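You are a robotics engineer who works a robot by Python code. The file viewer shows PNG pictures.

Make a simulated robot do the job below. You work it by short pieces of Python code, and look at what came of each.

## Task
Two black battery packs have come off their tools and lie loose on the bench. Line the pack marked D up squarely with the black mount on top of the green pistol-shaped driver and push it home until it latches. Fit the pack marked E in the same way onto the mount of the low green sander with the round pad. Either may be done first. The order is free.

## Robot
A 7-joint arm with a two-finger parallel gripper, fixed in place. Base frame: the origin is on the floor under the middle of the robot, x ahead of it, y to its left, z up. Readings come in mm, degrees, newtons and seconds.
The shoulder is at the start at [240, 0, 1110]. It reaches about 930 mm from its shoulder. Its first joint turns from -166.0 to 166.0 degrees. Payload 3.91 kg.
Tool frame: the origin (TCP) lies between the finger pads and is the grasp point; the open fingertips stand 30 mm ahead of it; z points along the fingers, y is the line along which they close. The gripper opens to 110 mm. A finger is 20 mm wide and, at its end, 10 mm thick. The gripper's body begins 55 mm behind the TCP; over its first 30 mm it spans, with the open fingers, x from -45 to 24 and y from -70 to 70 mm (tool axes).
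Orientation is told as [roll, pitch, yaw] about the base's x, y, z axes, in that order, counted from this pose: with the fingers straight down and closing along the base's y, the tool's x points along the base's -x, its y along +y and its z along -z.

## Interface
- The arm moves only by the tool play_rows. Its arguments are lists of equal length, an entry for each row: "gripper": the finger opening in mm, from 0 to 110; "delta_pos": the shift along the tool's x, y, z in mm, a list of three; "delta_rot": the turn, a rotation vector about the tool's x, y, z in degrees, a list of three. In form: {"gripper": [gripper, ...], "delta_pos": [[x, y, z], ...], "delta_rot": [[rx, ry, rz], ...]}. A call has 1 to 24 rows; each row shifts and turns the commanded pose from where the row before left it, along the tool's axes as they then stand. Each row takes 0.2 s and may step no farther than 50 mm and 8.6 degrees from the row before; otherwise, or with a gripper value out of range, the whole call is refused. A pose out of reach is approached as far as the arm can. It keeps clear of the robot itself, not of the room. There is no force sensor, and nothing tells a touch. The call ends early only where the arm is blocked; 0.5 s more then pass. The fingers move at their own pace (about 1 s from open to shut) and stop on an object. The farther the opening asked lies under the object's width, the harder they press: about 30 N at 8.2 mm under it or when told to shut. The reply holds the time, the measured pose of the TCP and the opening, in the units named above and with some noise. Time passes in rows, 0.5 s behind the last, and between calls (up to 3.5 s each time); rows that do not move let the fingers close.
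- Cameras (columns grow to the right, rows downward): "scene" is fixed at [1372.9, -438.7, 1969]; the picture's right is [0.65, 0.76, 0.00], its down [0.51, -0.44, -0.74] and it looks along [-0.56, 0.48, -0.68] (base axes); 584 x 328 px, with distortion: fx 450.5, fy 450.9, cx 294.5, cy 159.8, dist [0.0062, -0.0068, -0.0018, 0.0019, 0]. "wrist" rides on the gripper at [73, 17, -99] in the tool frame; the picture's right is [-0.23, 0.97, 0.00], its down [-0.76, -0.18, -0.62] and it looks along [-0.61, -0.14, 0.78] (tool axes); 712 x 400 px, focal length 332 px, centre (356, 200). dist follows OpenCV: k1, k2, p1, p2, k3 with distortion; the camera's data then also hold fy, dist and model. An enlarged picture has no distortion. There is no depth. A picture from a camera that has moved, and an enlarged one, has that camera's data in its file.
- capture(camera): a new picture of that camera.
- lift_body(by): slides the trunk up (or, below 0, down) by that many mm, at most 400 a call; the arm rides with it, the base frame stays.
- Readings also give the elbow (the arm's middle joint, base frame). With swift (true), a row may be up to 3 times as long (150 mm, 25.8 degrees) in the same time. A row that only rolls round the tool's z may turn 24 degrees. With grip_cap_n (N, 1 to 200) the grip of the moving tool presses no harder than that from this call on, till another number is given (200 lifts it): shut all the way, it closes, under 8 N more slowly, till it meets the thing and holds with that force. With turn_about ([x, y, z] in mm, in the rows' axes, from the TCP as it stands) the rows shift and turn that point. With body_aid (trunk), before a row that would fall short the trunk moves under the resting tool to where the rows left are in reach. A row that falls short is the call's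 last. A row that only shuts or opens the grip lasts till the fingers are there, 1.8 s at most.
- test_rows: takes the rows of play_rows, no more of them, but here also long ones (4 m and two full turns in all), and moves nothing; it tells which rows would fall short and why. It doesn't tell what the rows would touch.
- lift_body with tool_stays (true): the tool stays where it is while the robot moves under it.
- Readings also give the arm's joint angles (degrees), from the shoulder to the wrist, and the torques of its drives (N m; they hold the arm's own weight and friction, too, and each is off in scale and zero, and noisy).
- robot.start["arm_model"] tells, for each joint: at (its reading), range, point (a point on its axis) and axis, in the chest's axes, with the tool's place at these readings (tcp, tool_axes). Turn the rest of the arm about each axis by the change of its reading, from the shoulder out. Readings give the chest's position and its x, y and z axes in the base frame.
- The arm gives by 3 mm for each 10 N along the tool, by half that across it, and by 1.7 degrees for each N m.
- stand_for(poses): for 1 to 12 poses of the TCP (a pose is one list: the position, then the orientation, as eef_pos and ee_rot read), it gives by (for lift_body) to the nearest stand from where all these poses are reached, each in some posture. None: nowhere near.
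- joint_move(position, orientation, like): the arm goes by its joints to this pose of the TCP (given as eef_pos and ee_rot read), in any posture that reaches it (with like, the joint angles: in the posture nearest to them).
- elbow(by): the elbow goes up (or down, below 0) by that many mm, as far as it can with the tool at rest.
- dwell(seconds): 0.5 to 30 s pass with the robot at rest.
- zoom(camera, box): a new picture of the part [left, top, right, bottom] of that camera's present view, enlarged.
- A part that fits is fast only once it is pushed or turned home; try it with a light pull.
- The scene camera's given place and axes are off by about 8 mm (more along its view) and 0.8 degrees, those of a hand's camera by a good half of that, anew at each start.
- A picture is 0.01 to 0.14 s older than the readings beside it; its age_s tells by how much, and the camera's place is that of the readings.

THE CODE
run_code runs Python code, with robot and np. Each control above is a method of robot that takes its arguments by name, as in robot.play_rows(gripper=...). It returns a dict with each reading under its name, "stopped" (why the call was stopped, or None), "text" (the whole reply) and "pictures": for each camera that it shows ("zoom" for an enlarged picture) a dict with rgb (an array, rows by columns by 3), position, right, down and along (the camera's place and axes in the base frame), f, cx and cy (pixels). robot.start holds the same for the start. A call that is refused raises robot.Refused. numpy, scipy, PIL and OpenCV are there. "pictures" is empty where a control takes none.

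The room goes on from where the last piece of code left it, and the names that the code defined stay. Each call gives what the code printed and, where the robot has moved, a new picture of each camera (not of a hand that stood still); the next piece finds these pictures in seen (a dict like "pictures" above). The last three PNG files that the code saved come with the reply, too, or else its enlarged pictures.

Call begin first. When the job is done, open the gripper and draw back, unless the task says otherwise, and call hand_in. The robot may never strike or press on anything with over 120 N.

Request:
begin()

```text
The code runs in /workdir/runs/start0.
t: 0.0
eef_pos: [457.4, 152.9, 1284.3]
ee_rot: [0.1, 0.1, 0.1]
finger_gap: 109.9
joint angles: [36.7, 119.5, -41.1, 111.9, -39.2, 115.2, -79.0]
joint torques: [-0.46, 11.98, 3.7, -6.45, -0.19, -0.08, 0.12]
elbow: [494.9, -162.0, 1310.1]
trunk travel left (down, up): [-625.0, 57.0]
chest position: [139.4, 0.3, 1110.8]
chest axes: [[1.0, 0.0002, 0.0], [-0.0002, 1.0, 0.0], [0.0, 0.0, 1.0]]
at 0 s; pictures: scene, wrist
```

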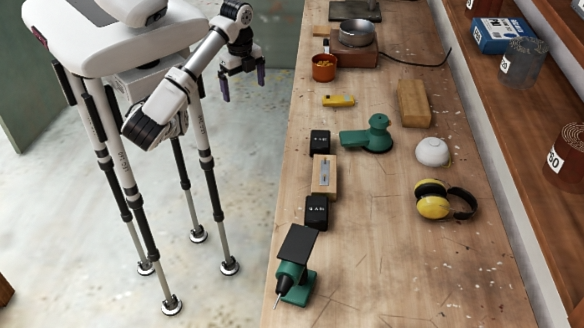

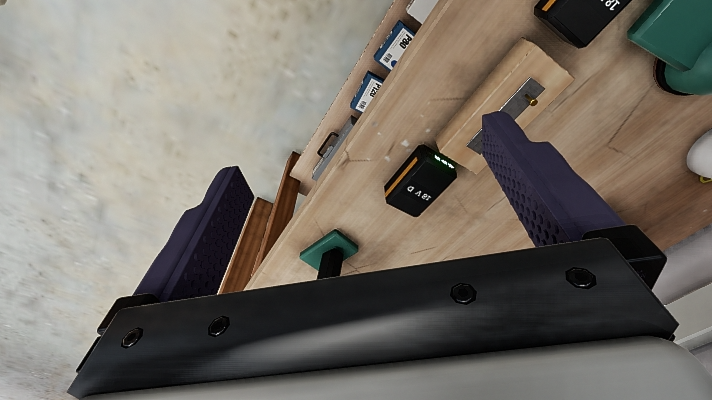

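```python
print(robot.start.keys())
for k,v in robot.start.items():
    if k not in('pictures',): print(k, v)
for c,p in robot.start['pictures'].items():
    print(c,{k:(v if k!='rgb' else v.shape) for k,v in p.items()})
z1=robot.zoom(camera='scene',box=[250,180,380,320])
z2=robot.zoom(camera='scene',box=[290,90,420,200])
print(z1['text'])
print({k:(v if k!='rgb' else v.shape) for k,v in z1['pictures']['zoom'].items()})
```

```text
dict_keys(['stopped', 'text', 't', 'eef_pos', 'ee_rot', 'finger_gap', 'joint angles', 'joint torques', 'elbow', 'trunk travel left (down, up)', 'chest position', 'chest axes', 'pictures', 'arm_model'])
stopped None
text t: 0.0
eef_pos: [457.4, 152.9, 1284.3]
ee_rot: [0.1, 0.1, 0.1]
finger_gap: 109.9
joint angles: [36.7, 119.5, -41.1, 111.9, -39.2, 115.2, -79.0]
joint torques: [-0.46, 11.98, 3.7, -6.45, -0.19, -0.08, 0.12]
elbow: [494.9, -162.0, 1310.1]
trunk travel left (down, up): [-625.0, 57.0]
chest position: [139.4, 0.3, 1110.8]
chest axes: [[1.0, 0.0002, 0.0], [-0.0002, 1.0, 0.0], [0.0, 0.0, 1.0]]
t 0.0
eef_pos [457.4, 152.9, 1284.3]
ee_rot [0.1, 0.1, 0.1]
finger_gap 109.9
joint angles [36.7, 119.5, -41.1, 111.9, -39.2, 115.2, -79.0]
joint torques [-0.46, 11.98, 3.7, -6.45, -0.19, -0.08, 0.12]
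elbow [494.9, -162.0, 1310.1]
trunk travel left (down, up) [-625.0, 57.0]
chest position [139.4, 0.3, 1110.8]
chest axes [[1.0, 0.0002, 0.0], [-0.0002, 1.0, 0.0], [0.0, 0.0, 1.0]]
arm_model {'at': [36.66, 119.46, -41.11, 111.9, -39.21, 115.16, -79.04], 'range': [[-164.0, 164.0], [-66.0, 124.0], [-147.0, 147.0], [2.0, 147.0], [-164.0, 164.0], [-115.0, 115.0], [-172.0, 172.0]], 'point': [[100.0, 0.0, 100.0], [100.0, 0.0, 0.0], [175.4, -56.2, 53.1], [354.8, -160.8, 200.2], [359.1, -65.6, 273.9], [317.0, 152.0, 378.0], [317.0, 152.0, 308.0]], 'axis': [[0.0, 0.0, -1.0], [-0.5971, -0.8021, 0.0], [0.6984, -0.5199, 0.4918], [-0.7093, -0.4112, 0.5725], [-0.172, 0.8886, 0.4252], [-0.9818, -0.1902, 0.0004], [-0.0004, 0.0, -1.0]], 'slides': [False, False, False, False, False, False, False], 'tcp': [316.9, 152.0, 173.0], 'tool_axes': [[-1.0, 0.0, 0.0004], [0.0, 1.0, 0.0], [-0.0004, 0.0, -1.0]]}
scene {'position': array([1372.9, -438.7, 1969. ]), 'right': array([0.6534, 0.757 , 0.    ]), 'down': array([ 0.5112, -0.4412, -0.7376]), 'along': array([-0.5583,  0.4819, -0.6753]), 'f': 450.5, 'cx': 294.5, 'cy': 159.8, 'fy': 450.9, 'dist': array([ 0.0062, -0.0068, -0.0018,  0.0019,  0.    ]), 'model': 'radial', 'age_s': 0.031, 'rgb': (328, 584, 3)}
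wrist {'position': array([ 384. ,  171.4, 1380.9]), 'right': array([ 2.268e-01,  9.739e-01, -6.000e-04]), 'down': array([ 0.7622, -0.1771,  0.6226]), 'along': array([ 0.6062, -0.1417, -0.7825]), 'f': 332.4, 'cx': 356.0, 'cy': 200.0, 'age_s': 0.033, 'rgb': (400, 712, 3)}
2.33 times; it has an f, cx and cy of its own
{'position': array([1372.9, -438.7, 1969. ]), 'right': array([0.6534, 0.757 , 0.    ]), 'down': array([ 0.5112, -0.4412, -0.7376]), 'along': array([-0.5583,  0.4819, -0.6753]), 'f': 1051.8, 'cx': 244.3, 'cy': -47.1, 'age_s': 0.031, 'rgb': (327, 584, 3)}
at 0 s; pictures: 002_zoom.png, 003_zoom.png
```

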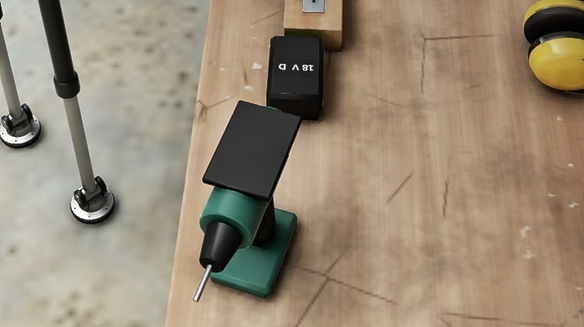

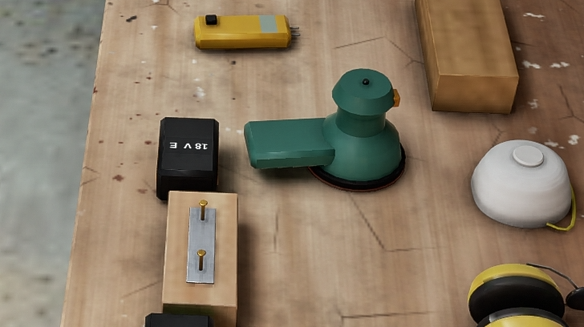

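```python
import cv2
from scipy.spatial.transform import Rotation as Rot
from PIL import Image
np.set_printoptions(precision=2,suppress=True,linewidth=150)
R0=np.diag([-1.,1,-1])
def rpy2R(r): return Rot.from_euler('xyz',r,degrees=True).as_matrix()@R0
def R2rpy(R): return Rot.from_matrix(R@R0).as_euler('xyz',degrees=True)
def ray(p,uv):
    u,v=uv
    fy=p.get('fy',p['f'])
    if 'dist' in p and p['dist'] is not None:
        K=np.array([[p['f'],0,p['cx']],[0,fy,p['cy']],[0,0,1.]])
        x,y=cv2.undistortPoints(np.array([[[u,v]]],float),K,np.array(p['dist'],float))[0,0]
    else:
        x=(u-p['cx'])/p['f'];y=(v-p['cy'])/fy
    d=np.array(p['along'])+x*np.array(p['right'])+y*np.array(p['down'])
    return np.array(p['position'],float),d/np.linalg.norm(d)
def onz(p,uv,z):
    o,d=ray(p,uv); return o+d*(z-o[2])/d[2]
def tri(*obs):
    A=np.zeros((3,3));b=np.zeros(3);rs=[]
    for p,uv in obs:
        o,d=ray(p,uv);M=np.eye(3)-np.outer(d,d);A+=M;b+=M@o;rs.append((o,M))
    X=np.linalg.solve(A,b)
    return X,np.array([np.linalg.norm(M@(X-o)) for o,M in rs])
def proj(p,X):
    X=np.atleast_2d(X)-np.array(p['position'])
    z=X@np.array(p['along']);x=X@np.array(p['right'])/z;y=X@np.array(p['down'])/z
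    return np.stack([p['f']*x+p['cx'],p.get('fy',p['f'])*y+p['cy']],1)
S0=robot.start['pictures']['scene'];W0=robot.start['pictures']['wrist']
print('D label',tri((S0,(317,209)),(W0,(418,193))))
print('screw',tri((S0,(326,177)),(W0,(533,102))))
print('driver foot',tri((S0,(300,297)),(W0,(302,258))))
for n,uv in dict(D=(317,209),E=(320,141),drv=(298,243),sander=(355,138),edge1=(260,327),edge2=(304,0)).items():
    print(n,[onz(S0,uv,z) for z in (850,900,950,1050)])
zz=robot.zoom(camera='wrist',box=[280,120,480,280])
zz=robot.zoom(camera='wrist',box=[512,0,712,120])
```

```text
D label (array([734.31, 198.27, 942.57]), array([3.14, 3.14]))
screw (array([624.21, 365.4 , 904.2 ]), array([16.58, 16.58]))
driver foot (array([894.92, -40.92, 906.42]), array([25.93, 25.93]))
D [array([677.23, 259.42, 850.  ]), array([708.31, 228.22, 900.  ]), array([739.4 , 197.03, 950.  ]), array([ 801.57,  134.64, 1050.  ])]
E [array([430.85, 504.17, 850.  ]), array([472.95, 462.04, 900.  ]), array([515.04, 419.91, 950.  ]), array([ 599.23,  335.65, 1050.  ])]
drv [array([740.16, 121.5 , 850.  ]), array([768.44,  96.47, 900.  ]), array([796.71,  71.44, 950.  ]), array([ 853.25,   21.38, 1050.  ])]
sander [array([506.44, 619.17, 850.  ]), array([545.16, 571.9 , 900.  ]), array([583.87, 524.63, 950.  ]), array([ 661.31,  430.1 , 1050.  ])]
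edge1 [array([ 879.32, -132.43,  850.  ]), array([ 901.37, -146.11,  900.  ]), array([ 923.43, -159.8 ,  950.  ]), array([ 967.54, -187.17, 1050.  ])]
edge2 [array([-584.99, 1325.41,  850.  ]), array([-497.51, 1246.59,  900.  ]), array([-410.03, 1167.76,  950.  ]), array([-235.06, 1010.11, 1050.  ])]
at 0 s; pictures: 004_zoom.png, 005_zoom.png
```

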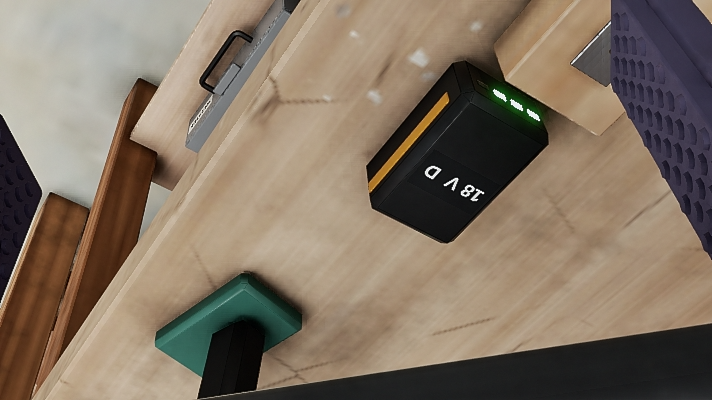

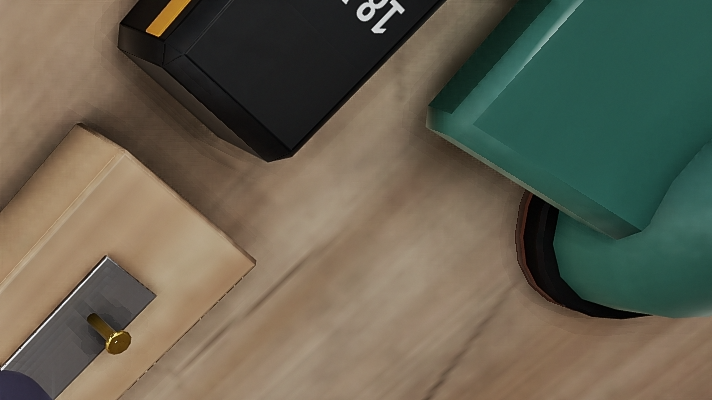

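```python
state={'last':robot.start,'grip':110.}
def cur():
    r=state['last'];return np.array(r['eef_pos'],float),rpy2R(r['ee_rot'])
def upd(r):
    state['last']=r
    if r.get('stopped'): print('STOPPED:',r['stopped'])
    return r
def mkrows(p0,Ra,p1,Rb,g,step=35,astep=7):
    rv=Rot.from_matrix(Ra.T@Rb).as_rotvec(degrees=True)
    n=int(max(1,np.ceil(np.linalg.norm(p1-p0)/step),np.ceil(np.linalg.norm(rv)/astep)))
    dp=[];dr=[];R=Ra.copy()
    for i in range(n):
        dp.append((R.T@((p1-p0)/n)).tolist());dr.append((rv/n).tolist())
        R=R@Rot.from_rotvec(rv/n,degrees=True).as_matrix()
    return dict(gripper=[float(g)]*n,delta_pos=dp,delta_rot=dr)
def show(r=None):
    r=r or state['last']
    print('t',r['t'],'pos',r['eef_pos'],'rot',r['ee_rot'],'gap',r['finger_gap'],'\n  q',r['joint angles'],'tau',r['joint torques'],'elbow',r['elbow'],'chest z',r['chest position'][2])
def goto(p1,rot=None,g=None,step=35,astep=7,test=False,quiet=False,**kw):
    p0,Ra=cur()
    Rb=Ra if rot is None else (rpy2R(rot) if np.shape(rot)==(3,) else rot)
    if g is None: g=state['grip']
    rows=mkrows(p0,Ra,np.array(p1,float),Rb,g,step,astep)
    if test:
        rows=mkrows(p0,Ra,np.array(p1,float),Rb,g,50,8.5)
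        r=robot.test_rows(**{k:v[:24] for k,v in rows.items()});print(r['text']);return r
    state['grip']=g
    n=len(rows['gripper'])
    for i in range(0,n,24):
        r=upd(robot.play_rows(**{k:v[i:i+24] for k,v in rows.items()},**kw))
        if r.get('stopped'):break
    if not quiet: show()
    return r
def cap(c='wrist'):
    r=robot.capture(camera=c);return r['pictures'][c]
def zoom(box,c='wrist'):
    return robot.zoom(camera=c,box=[int(b) for b in box])['pictures']['zoom']
CAMP=np.array([73,17,-99.])
goto([620,60,1290],[0,0,0],test=True)
r=goto([620,60,1290],[0,0,0])
print(r['text'])
```

```text
every row is in reach
t 1.8 pos [619.8, 57.8, 1287.9] rot [0.0, 0.2, 0.0] gap 109.9 
  q [50.6, 122.3, -56.5, 93.8, -51.1, 115.5, -117.8] tau [0.09, 15.07, 4.88, -4.24, -0.29, -0.18, 0.18] elbow [447.0, -207.6, 1318.4] chest z 1110.9
t: 1.8
eef_pos: [619.8, 57.8, 1287.9]
ee_rot: [0.0, 0.2, 0.0]
finger_gap: 109.9
joint angles: [50.6, 122.3, -56.5, 93.8, -51.1, 115.5, -117.8]
joint torques: [0.09, 15.07, 4.88, -4.24, -0.29, -0.18, 0.18]
elbow: [447.0, -207.6, 1318.4]
joints allow a turn about the tool's z of: [290.0, -50.0]
trunk travel left (down, up): [-625.0, 57.0]
chest position: [139.3, 0.4, 1110.9]
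chest axes: [[1.0, 0.0, 0.0001], [0.0, 1.0, -0.0001], [-0.0001, 0.0001, 1.0]]
at 2 s; pictures: scene, wrist
```

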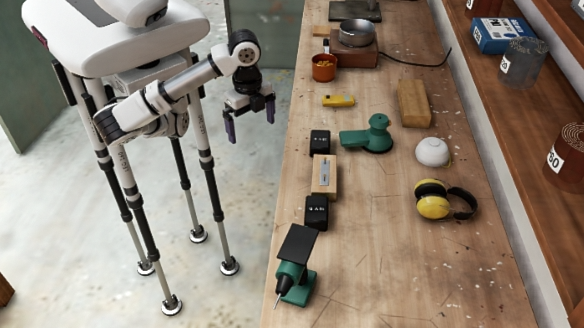

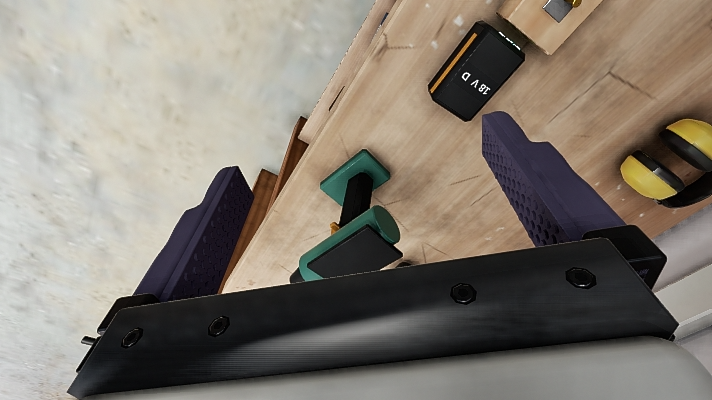

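```python
W1=seen['wrist']
print(tri((S0,(317,209)),(W0,(418,193)),(W1,(476,83))))
r=goto([720,40,1260],[0,-8,0])
W2=cap()
Z2=zoom([240,100,460,260])
```

```text
(array([733.68, 198.37, 942.12]), array([3.44, 2.94, 1.03]))
t 2.9 pos [719.5, 40.0, 1262.3] rot [-0.2, -8.0, 0.1] gap 109.9 
  q [46.0, 119.4, -64.4, 85.9, -66.5, 109.5, -129.2] tau [-0.52, 17.54, 5.29, -3.98, -0.39, -0.26, 0.09] elbow [477.5, -196.1, 1299.9] chest z 1111.3
at 3 s; pictures: scene, wrist, 011_zoom.png
```

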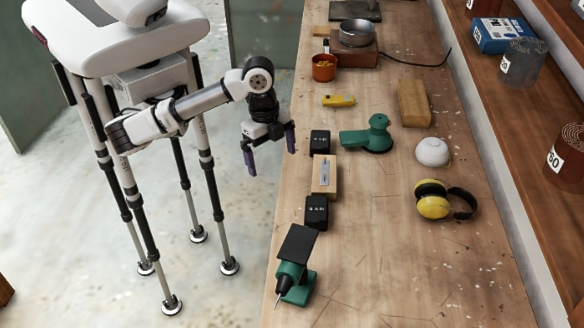

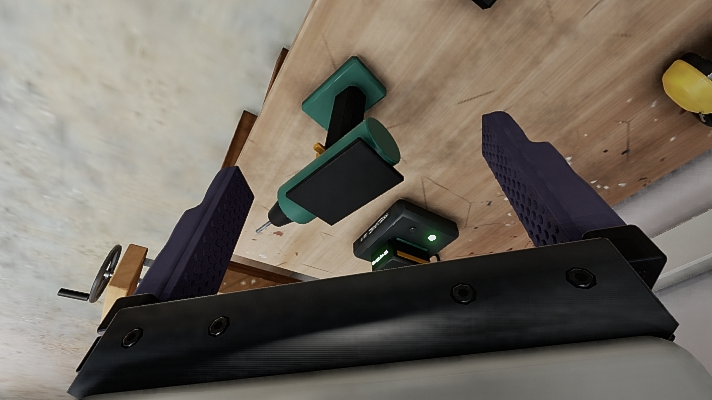

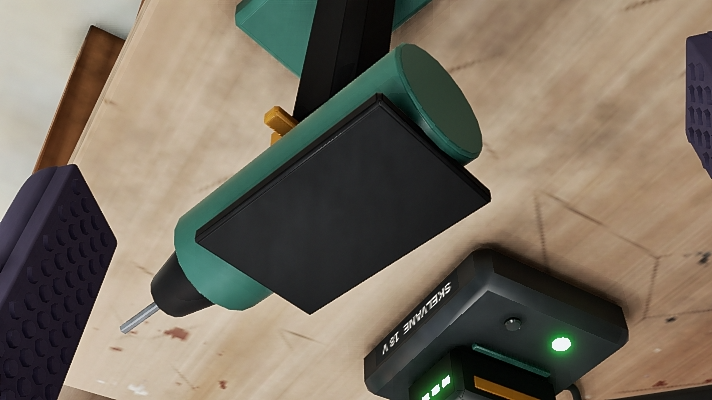

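```python
def save(p,name,gamma=1.0,scale=1,crop=None):
    a=p['rgb'] if isinstance(p,dict) else p
    a=np.asarray(a)
    if crop is not None: a=a[crop[1]:crop[3],crop[0]:crop[2]]
    a=(255*(a/255.)**gamma).astype(np.uint8)
    if scale!=1: a=cv2.resize(a,None,fx=scale,fy=scale,interpolation=cv2.INTER_CUBIC)
    Image.fromarray(a).save(name)
Z2b=zoom([275,125,415,235])
save(Z2b,'a.png',0.5,2)
Z2c=zoom([340,190,470,280])
save(Z2c,'b.png',0.6,2)
```

```text
at 3 s; pictures: a.png, b.png
```

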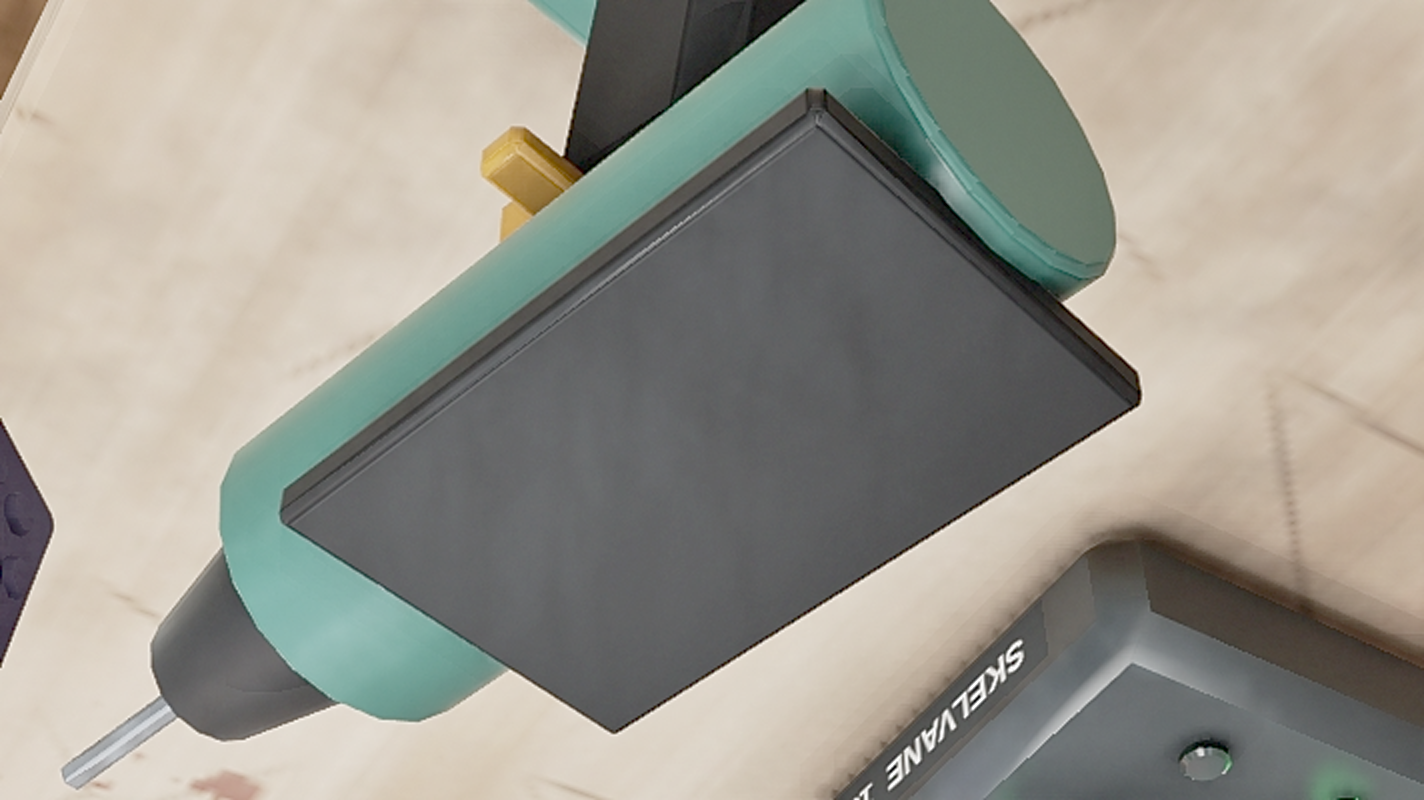

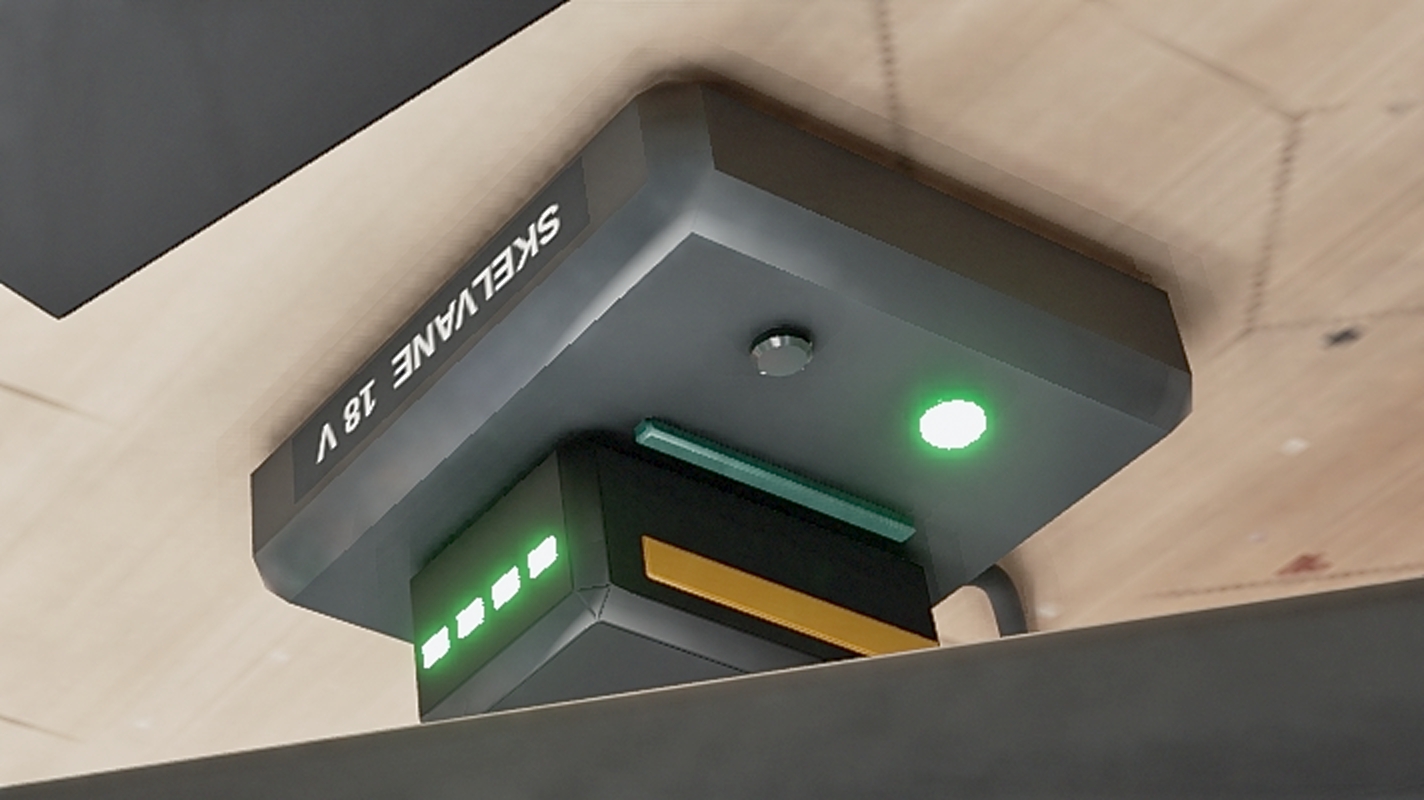

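```python
views={}
def rec(name,boxes=()):
    p=cap();p['reading']=dict(state['last']);views[name]=p
    out=[p]
    for i,b in enumerate(boxes):
        z=zoom(b);z['reading']=p['reading'];views[f'{name}_z{i}']=z;out.append(z)
    return out
print(robot.capture(camera='wrist').keys())
print(robot.capture(camera='wrist')['text'])
Zs=z1['pictures']['zoom']
c_z=[(818,118),(1137,400),(614,730),(285,520)]
c_s=[(239,101),(300,117),(268,196),(203,179)]
for a,b in zip(c_z,c_s): print(tri((Z2b,(a[0]/2,a[1]/2)),(Zs,b)))
print(W2['position'],Z2b['position'],Z2c['position'],W2['along'],Z2b['along'],Z2c['along'])
```

```text
dict_keys(['stopped', 'text', 'taken', 'pictures'])
taken
(array([ 820.45,   28.13, 1090.82]), array([2.01, 2.01]))
(array([ 879.96,   62.23, 1091.87]), array([1.83, 1.83]))
(array([ 931.6 ,  -30.58, 1093.58]), array([2.86, 2.86]))
(array([ 872.81,  -65.25, 1091.77]), array([2.81, 2.81]))
[ 632.5   58.8 1348. ] [ 632.5   58.8 1348. ] [ 632.5   58.8 1348. ] [ 0.71 -0.14 -0.69] [ 0.71 -0.14 -0.69] [ 0.71 -0.14 -0.69]
at 3 s; pictures: none, as the robot has not moved
```

```python
Z2b['reading']=W2['reading']=dict(state['last']);views['W2']=W2;views['W2_z0']=Z2b
print(robot.stand_for(poses=[[876,-1,1120,0,0,-61],[876,-1,1200,0,0,-61],[733,198,925,0,0,-45],[510,430,925,0,0,-45],[580,530,1000,0,0,45]]))
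r=upd(robot.lift_body(by=50,tool_stays=True));show()
goto([850,30,1210],[0,0,-61],test=True)
```

```text
{'stopped': None, 'text': 'by: None', 'by': None, 'pictures': {}}
t 4.1 pos [719.4, 39.8, 1262.6] rot [-0.2, -8.2, 0.0] gap 109.9 
  q [48.3, 115.7, -66.5, 93.2, -68.4, 104.9, -126.7] tau [-0.34, 16.82, 5.34, -3.25, -0.36, -0.28, 0.19] elbow [476.0, -216.6, 1328.8] chest z 1158.0
every row is in reach
at 4 s; pictures: scene, wrist
```

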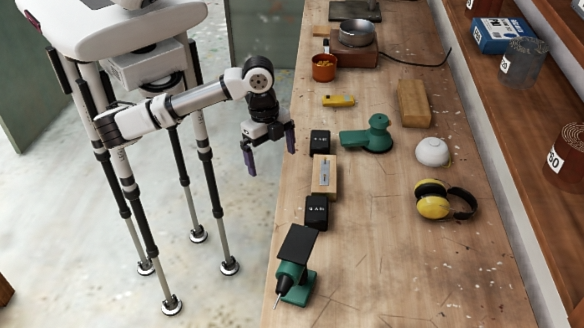

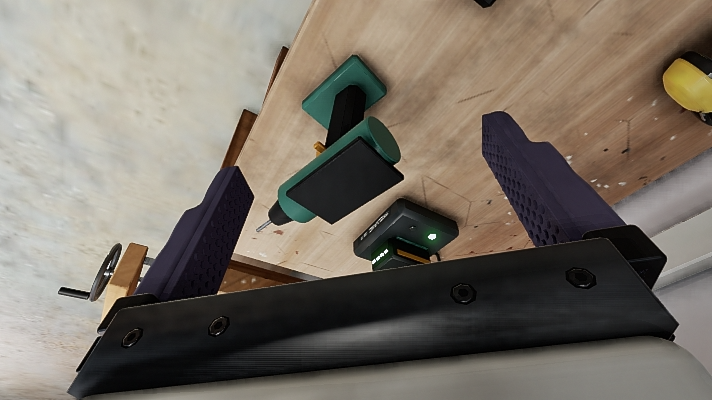

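```python
for P in [[876,-1,1120,0,0,-61],[876,-1,1160,0,0,-61],[876,-1,1200,0,0,-61],[733,198,925,0,0,-45],[510,430,925,0,0,-45],[580,530,1000,0,0,45],[580,530,1000,0,0,-135]]:
    print(P,robot.stand_for(poses=[P])['text'])
r=goto([850,30,1210],[0,0,-61])
print(r['text'])
v=rec('d1')
```

```text
[876, -1, 1120, 0, 0, -61] by: 0.0
[876, -1, 1160, 0, 0, -61] by: 0.0
[876, -1, 1200, 0, 0, -61] by: 0.0
[733, 198, 925, 0, 0, -45] by: 0.0
[510, 430, 925, 0, 0, -45] by: 0.0
[580, 530, 1000, 0, 0, 45] by: 0.0
[580, 530, 1000, 0, 0, -135] by: 0.0
t 6.4 pos [849.3, 31.4, 1210.2] rot [0.2, 0.0, -61.2] gap 109.9 
  q [29.3, 114.3, -86.4, 59.0, -70.5, 105.0, -85.7] tau [-1.45, 23.53, 4.71, -2.36, 0.0, -0.11, 0.08] elbow [544.2, -132.1, 1309.6] chest z 1159.2
t: 6.4
eef_pos: [849.3, 31.4, 1210.2]
ee_rot: [0.2, 0.0, -61.2]
finger_gap: 109.9
joint angles: [29.3, 114.3, -86.4, 59.0, -70.5, 105.0, -85.7]
joint torques: [-1.45, 23.53, 4.71, -2.36, 0.0, -0.11, 0.08]
elbow: [544.2, -132.1, 1309.6]
joints allow a turn about the tool's z of: [260.0, -80.0]
trunk travel left (down, up): [-675.0, 7.0]
chest position: [139.9, -0.9, 1159.2]
chest axes: [[1.0, 0.0, 0.0003], [0.0, 1.0, 0.0001], [-0.0003, -0.0001, 1.0]]
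at 6 s; pictures: scene, wrist
```

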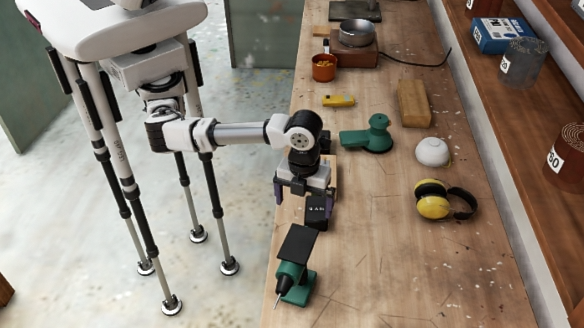

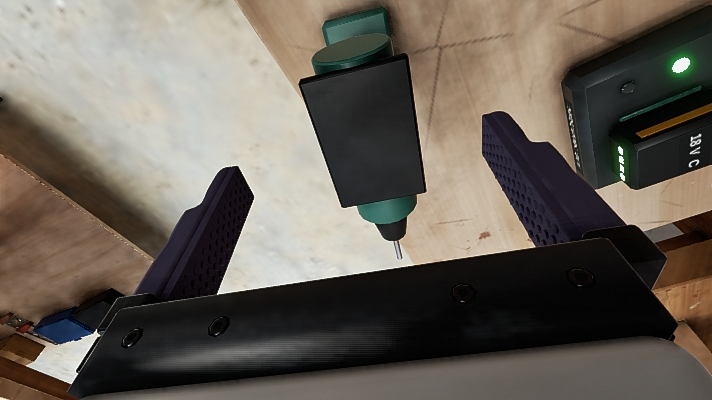

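```python
def zoom_at(X,half=90,name=None):
    p=cap();u,v=proj(p,X)[0]
    w=half*712/400
    l=np.clip(u-w,0,712-2*w);t=np.clip(v-half,0,400-2*half)
    z=zoom([l,t,l+2*w,t+2*half]);z['reading']=dict(state['last']);p['reading']=z['reading']
    if name: views[name]=p;views[name+'_z0']=z
    return z
PL=np.array([876,-1,1091.])
z=zoom_at(PL,90,'d1');save(z,'a.png',0.6,2)
goto([850,-30,1200],[0,0,-130]);robot.dwell(seconds=0.5)
z=zoom_at(PL,95,'d2');save(z,'b.png',0.6,2)
goto([840,0,1200],[0,0,-10]);upd(robot.dwell(seconds=0.5))
z=zoom_at(PL,95,'d3');save(z,'c.png',0.6,2)
```

```text
t 8.9 pos [851.5, -31.5, 1199.1] rot [-0.1, 0.2, -130.0] gap 109.9 
  q [35.4, 116.3, -91.5, 59.9, -66.1, 101.6, -23.4] tau [-1.07, 24.04, 4.9, -3.88, -0.29, -0.1, 0.15] elbow [523.7, -158.0, 1319.1] chest z 1159.2
t 13.3 pos [839.0, 1.2, 1199.0] rot [-0.2, 0.1, -9.6] gap 109.9 
  q [34.2, 111.4, -81.8, 63.7, -73.9, 106.4, -137.1] tau [-0.66, 23.83, 5.53, -2.15, -0.17, -0.08, 0.15] elbow [534.7, -158.3, 1295.5] chest z 1158.7
at 14 s; pictures: scene, wrist, a.png, b.png, c.png
```

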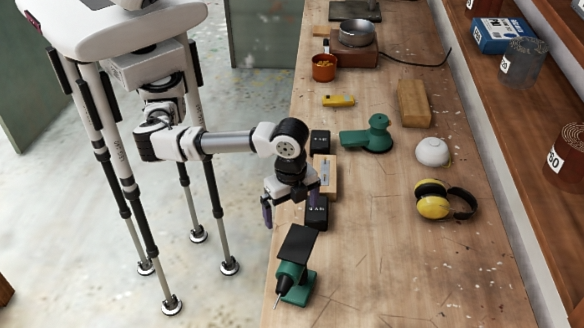

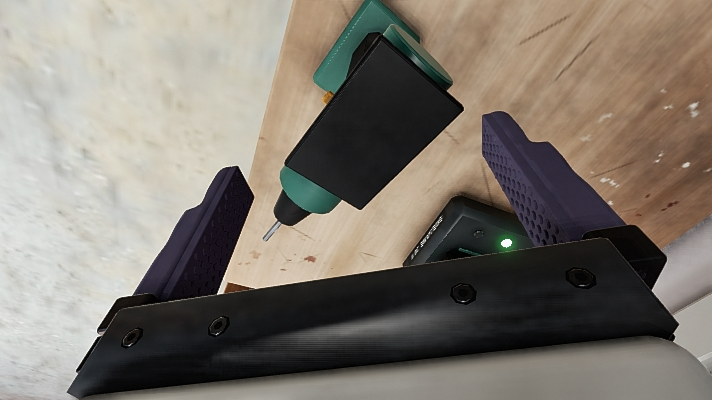

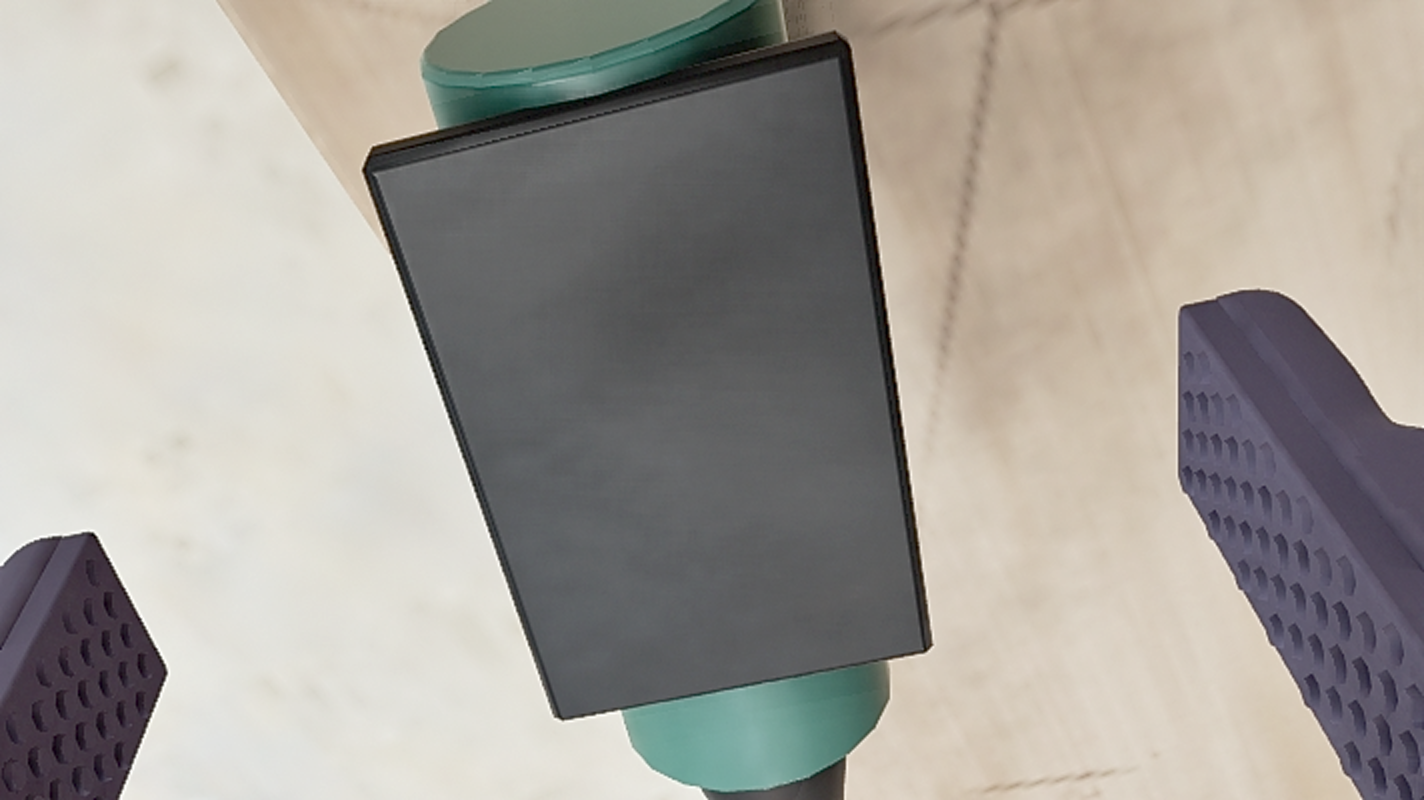

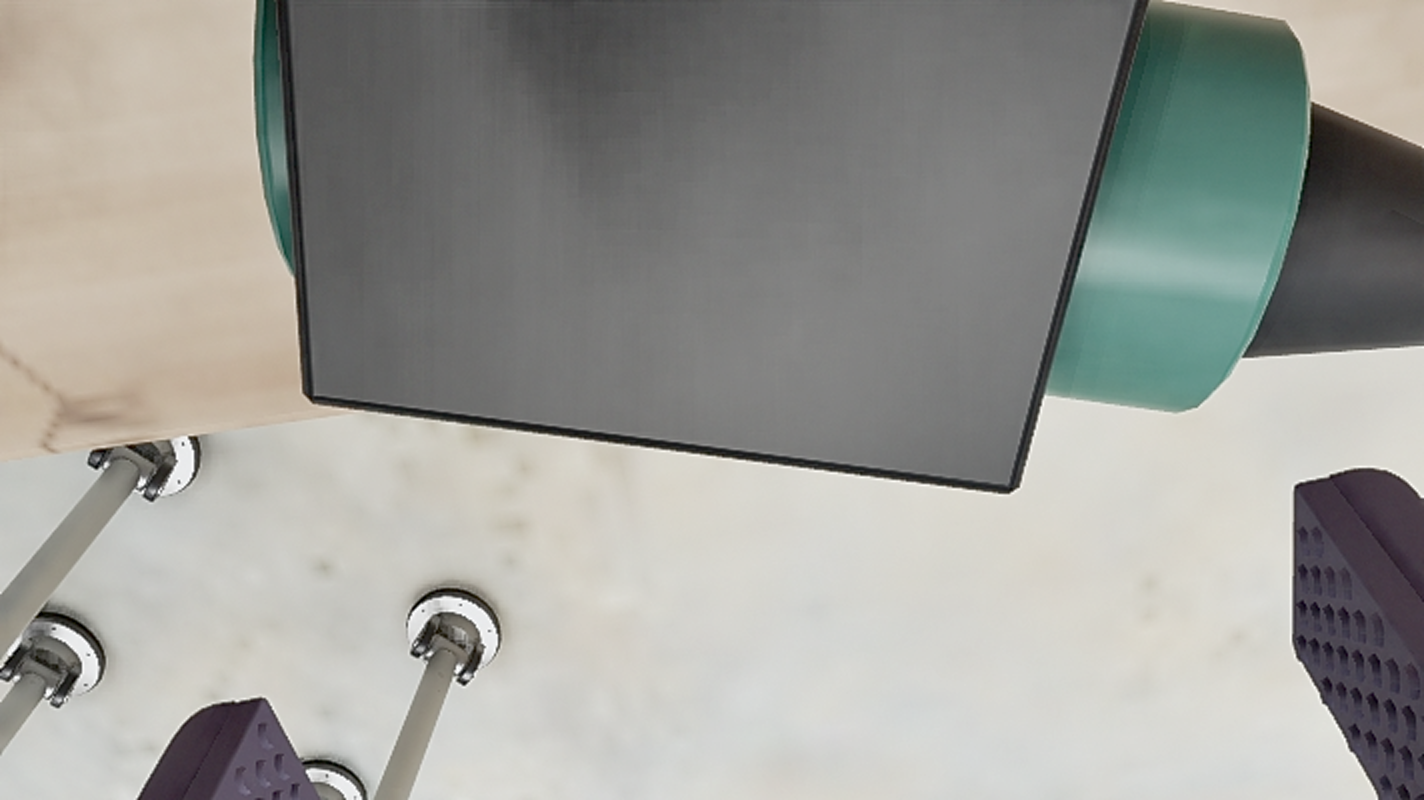

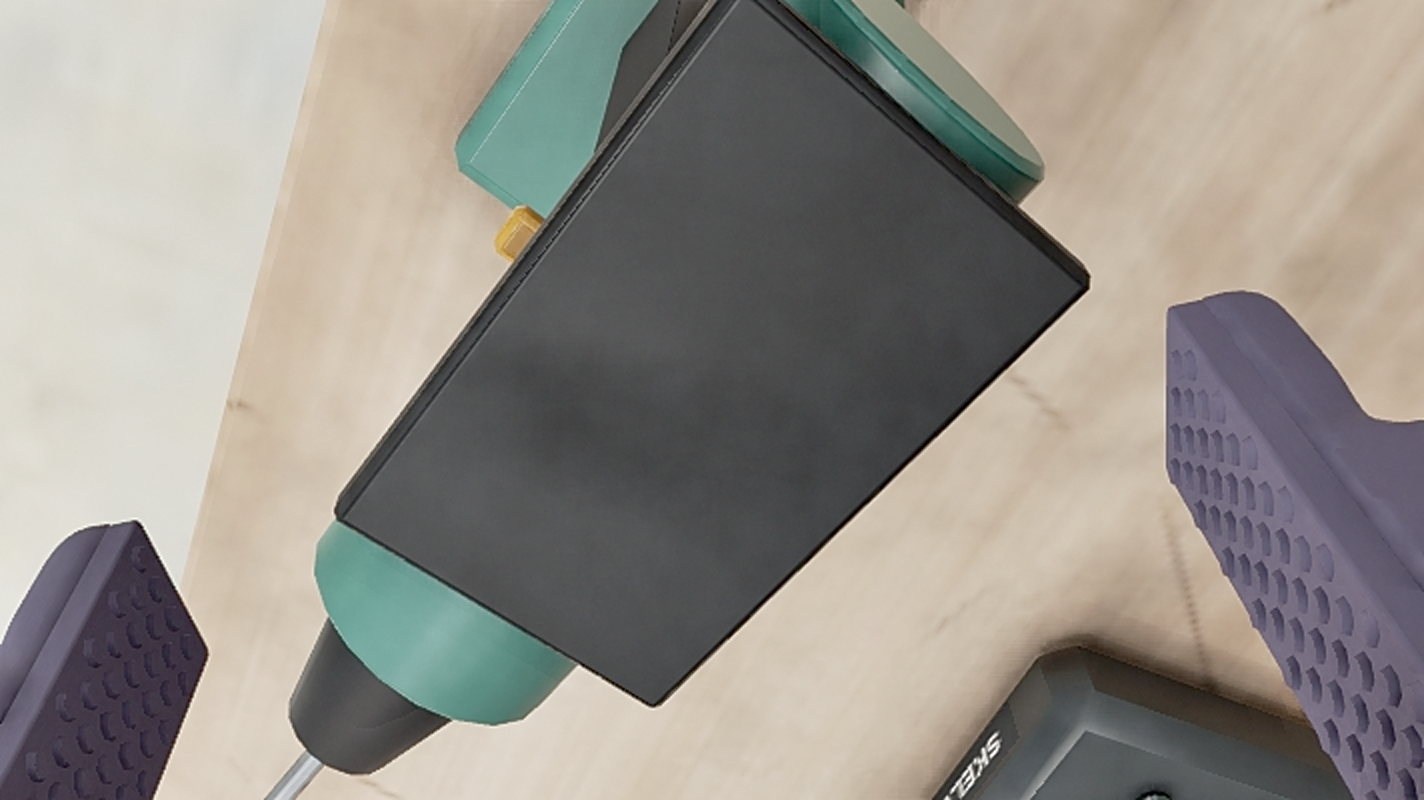

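```python
obs={}
def add(view,sc=2,**pts):
    for k,uv in pts.items(): obs.setdefault(k,[]).append((view,((uv[0]+0.5)/sc-0.5,(uv[1]+0.5)/sc-0.5)))
add('W2_z0',plA=(819,124),plB=(1130,400),plC=(614,727),plD=(292,522))
add('d1_z0',plA=(375,175),plB=(839,56),plC=(921,649),plD=(561,714))
add('d2_z0',plA=(314,396),plD=(1009,485))
add('d3_z0',plB=(1079,286),plC=(653,701),plD=(346,519))
for k in obs: print(k,tri(*[(views[v],uv) for v,uv in obs[k]]))
PD=np.array([734,198,942.])
goto([730,190,1200],[0,0,-40])
goto([715,215,1060],[0,0,-40]);upd(robot.dwell(seconds=0.5))
z=zoom_at(PD,100,'p1');save(z,'a.png',0.6,2)
```

```text
plA (array([ 813.95,   25.17, 1101.24]), array([2.59, 2.64, 2.8 ]))
plB (array([ 874.49,   58.  , 1097.35]), array([1.81, 1.37, 0.88]))
plC (array([ 924.06,  -32.07, 1099.2 ]), array([1.55, 1.15, 0.57]))
plD (array([ 864.42,  -63.07, 1102.57]), array([2.23, 1.63, 2.58, 1.62]))
t 15.7 pos [729.2, 189.9, 1203.0] rot [0.0, -0.2, -40.1] gap 109.9 
  q [25.8, 116.5, -80.9, 84.5, -64.2, 100.6, -76.8] tau [-0.22, 19.53, 6.08, -3.75, -0.15, -0.19, 0.11] elbow [541.9, -109.2, 1325.5] chest z 1160.1
t 17.2 pos [715.0, 216.0, 1057.4] rot [0.0, 0.3, -39.7] gap 109.9 
  q [25.2, 106.7, -89.9, 96.6, -73.1, 88.1, -69.1] tau [0.09, 20.08, 6.89, -2.43, -0.21, -0.15, 0.16] elbow [565.2, -117.0, 1264.0] chest z 1160.1
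at 18 s; pictures: scene, wrist, a.png
```

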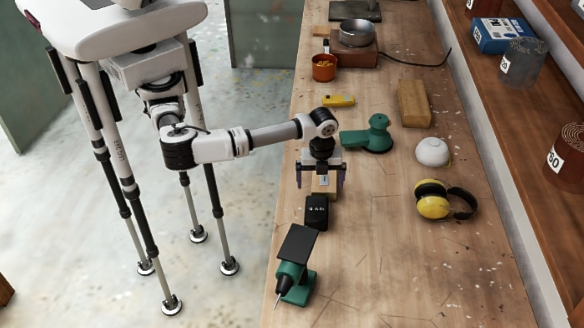

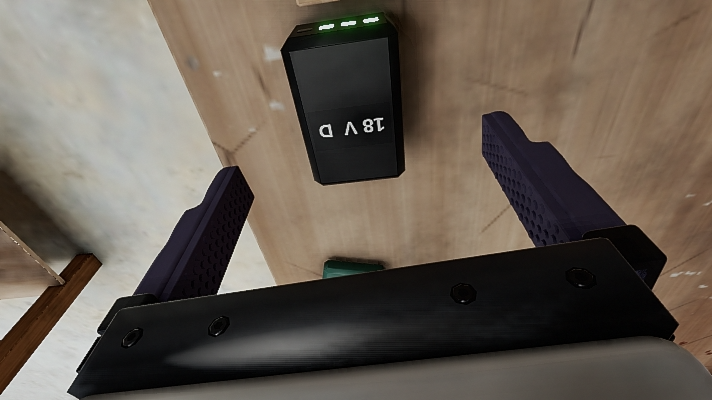

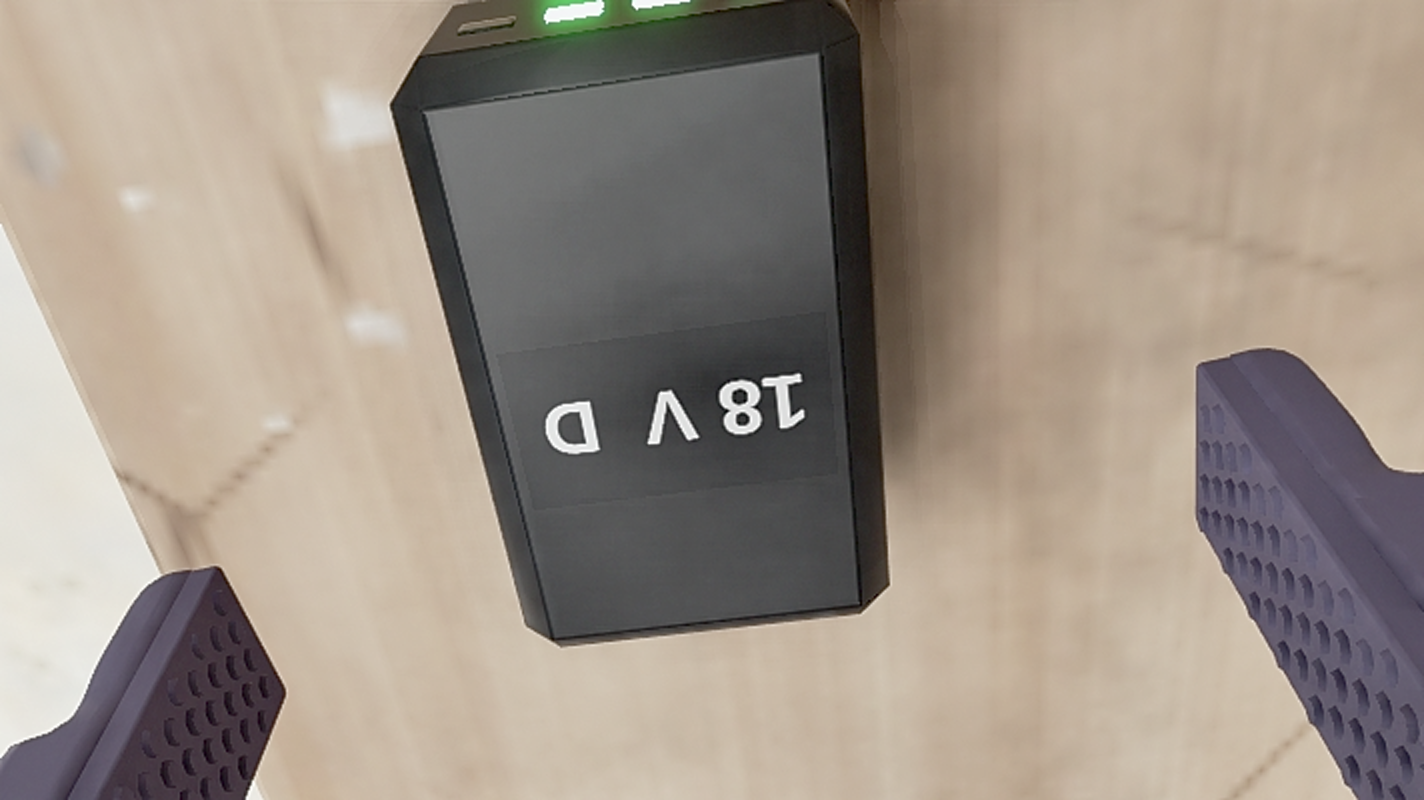

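```python
add('p1_z0',dA=(425,111),dB=(820,53),dC=(859,605),dD=(555,638))
goto([700,180,1060],[0,0,30]);upd(robot.dwell(seconds=0.5))
z=zoom_at(PD,100,'p2');save(z,'a.png',0.5,2)
goto([735,225,1060],[0,0,-110]);upd(robot.dwell(seconds=0.5))
z=zoom_at(PD,100,'p3');save(z,'b.png',0.5,2)
goto([755,205,1070],[0,0,-190]);upd(robot.dwell(seconds=0.5))
z=zoom_at(PD,100,'p4');save(z,'c.png',0.5,2)
```

```text
t 20.1 pos [699.4, 181.0, 1059.0] rot [-0.2, -0.2, 29.9] gap 109.9 
  q [31.1, 101.7, -84.0, 102.7, -77.4, 93.1, -137.3] tau [-1.25, 19.66, 6.61, -1.91, -0.04, -0.08, 0.19] elbow [557.3, -149.9, 1237.8] chest z 1160.1
t 25.0 pos [734.6, 223.6, 1060.0] rot [-0.3, -0.2, -110.0] gap 109.9 
  q [22.2, 109.5, -93.7, 91.0, -70.2, 86.3, -2.6] tau [-0.04, 21.85, 6.46, -2.73, -0.15, -0.21, 0.1] elbow [567.1, -94.3, 1276.3] chest z 1160.8
t 28.4 pos [755.6, 206.5, 1071.1] rot [0.2, 0.1, 170.2] gap 109.9 
  q [23.2, 110.4, -94.1, 87.9, -69.6, 87.1, 73.4] tau [0.11, 20.72, 5.88, -3.03, -0.3, -0.18, 0.09] elbow [562.9, -99.3, 1283.1] chest z 1161.1
at 29 s; pictures: scene, wrist, a.png, b.png, c.png
```

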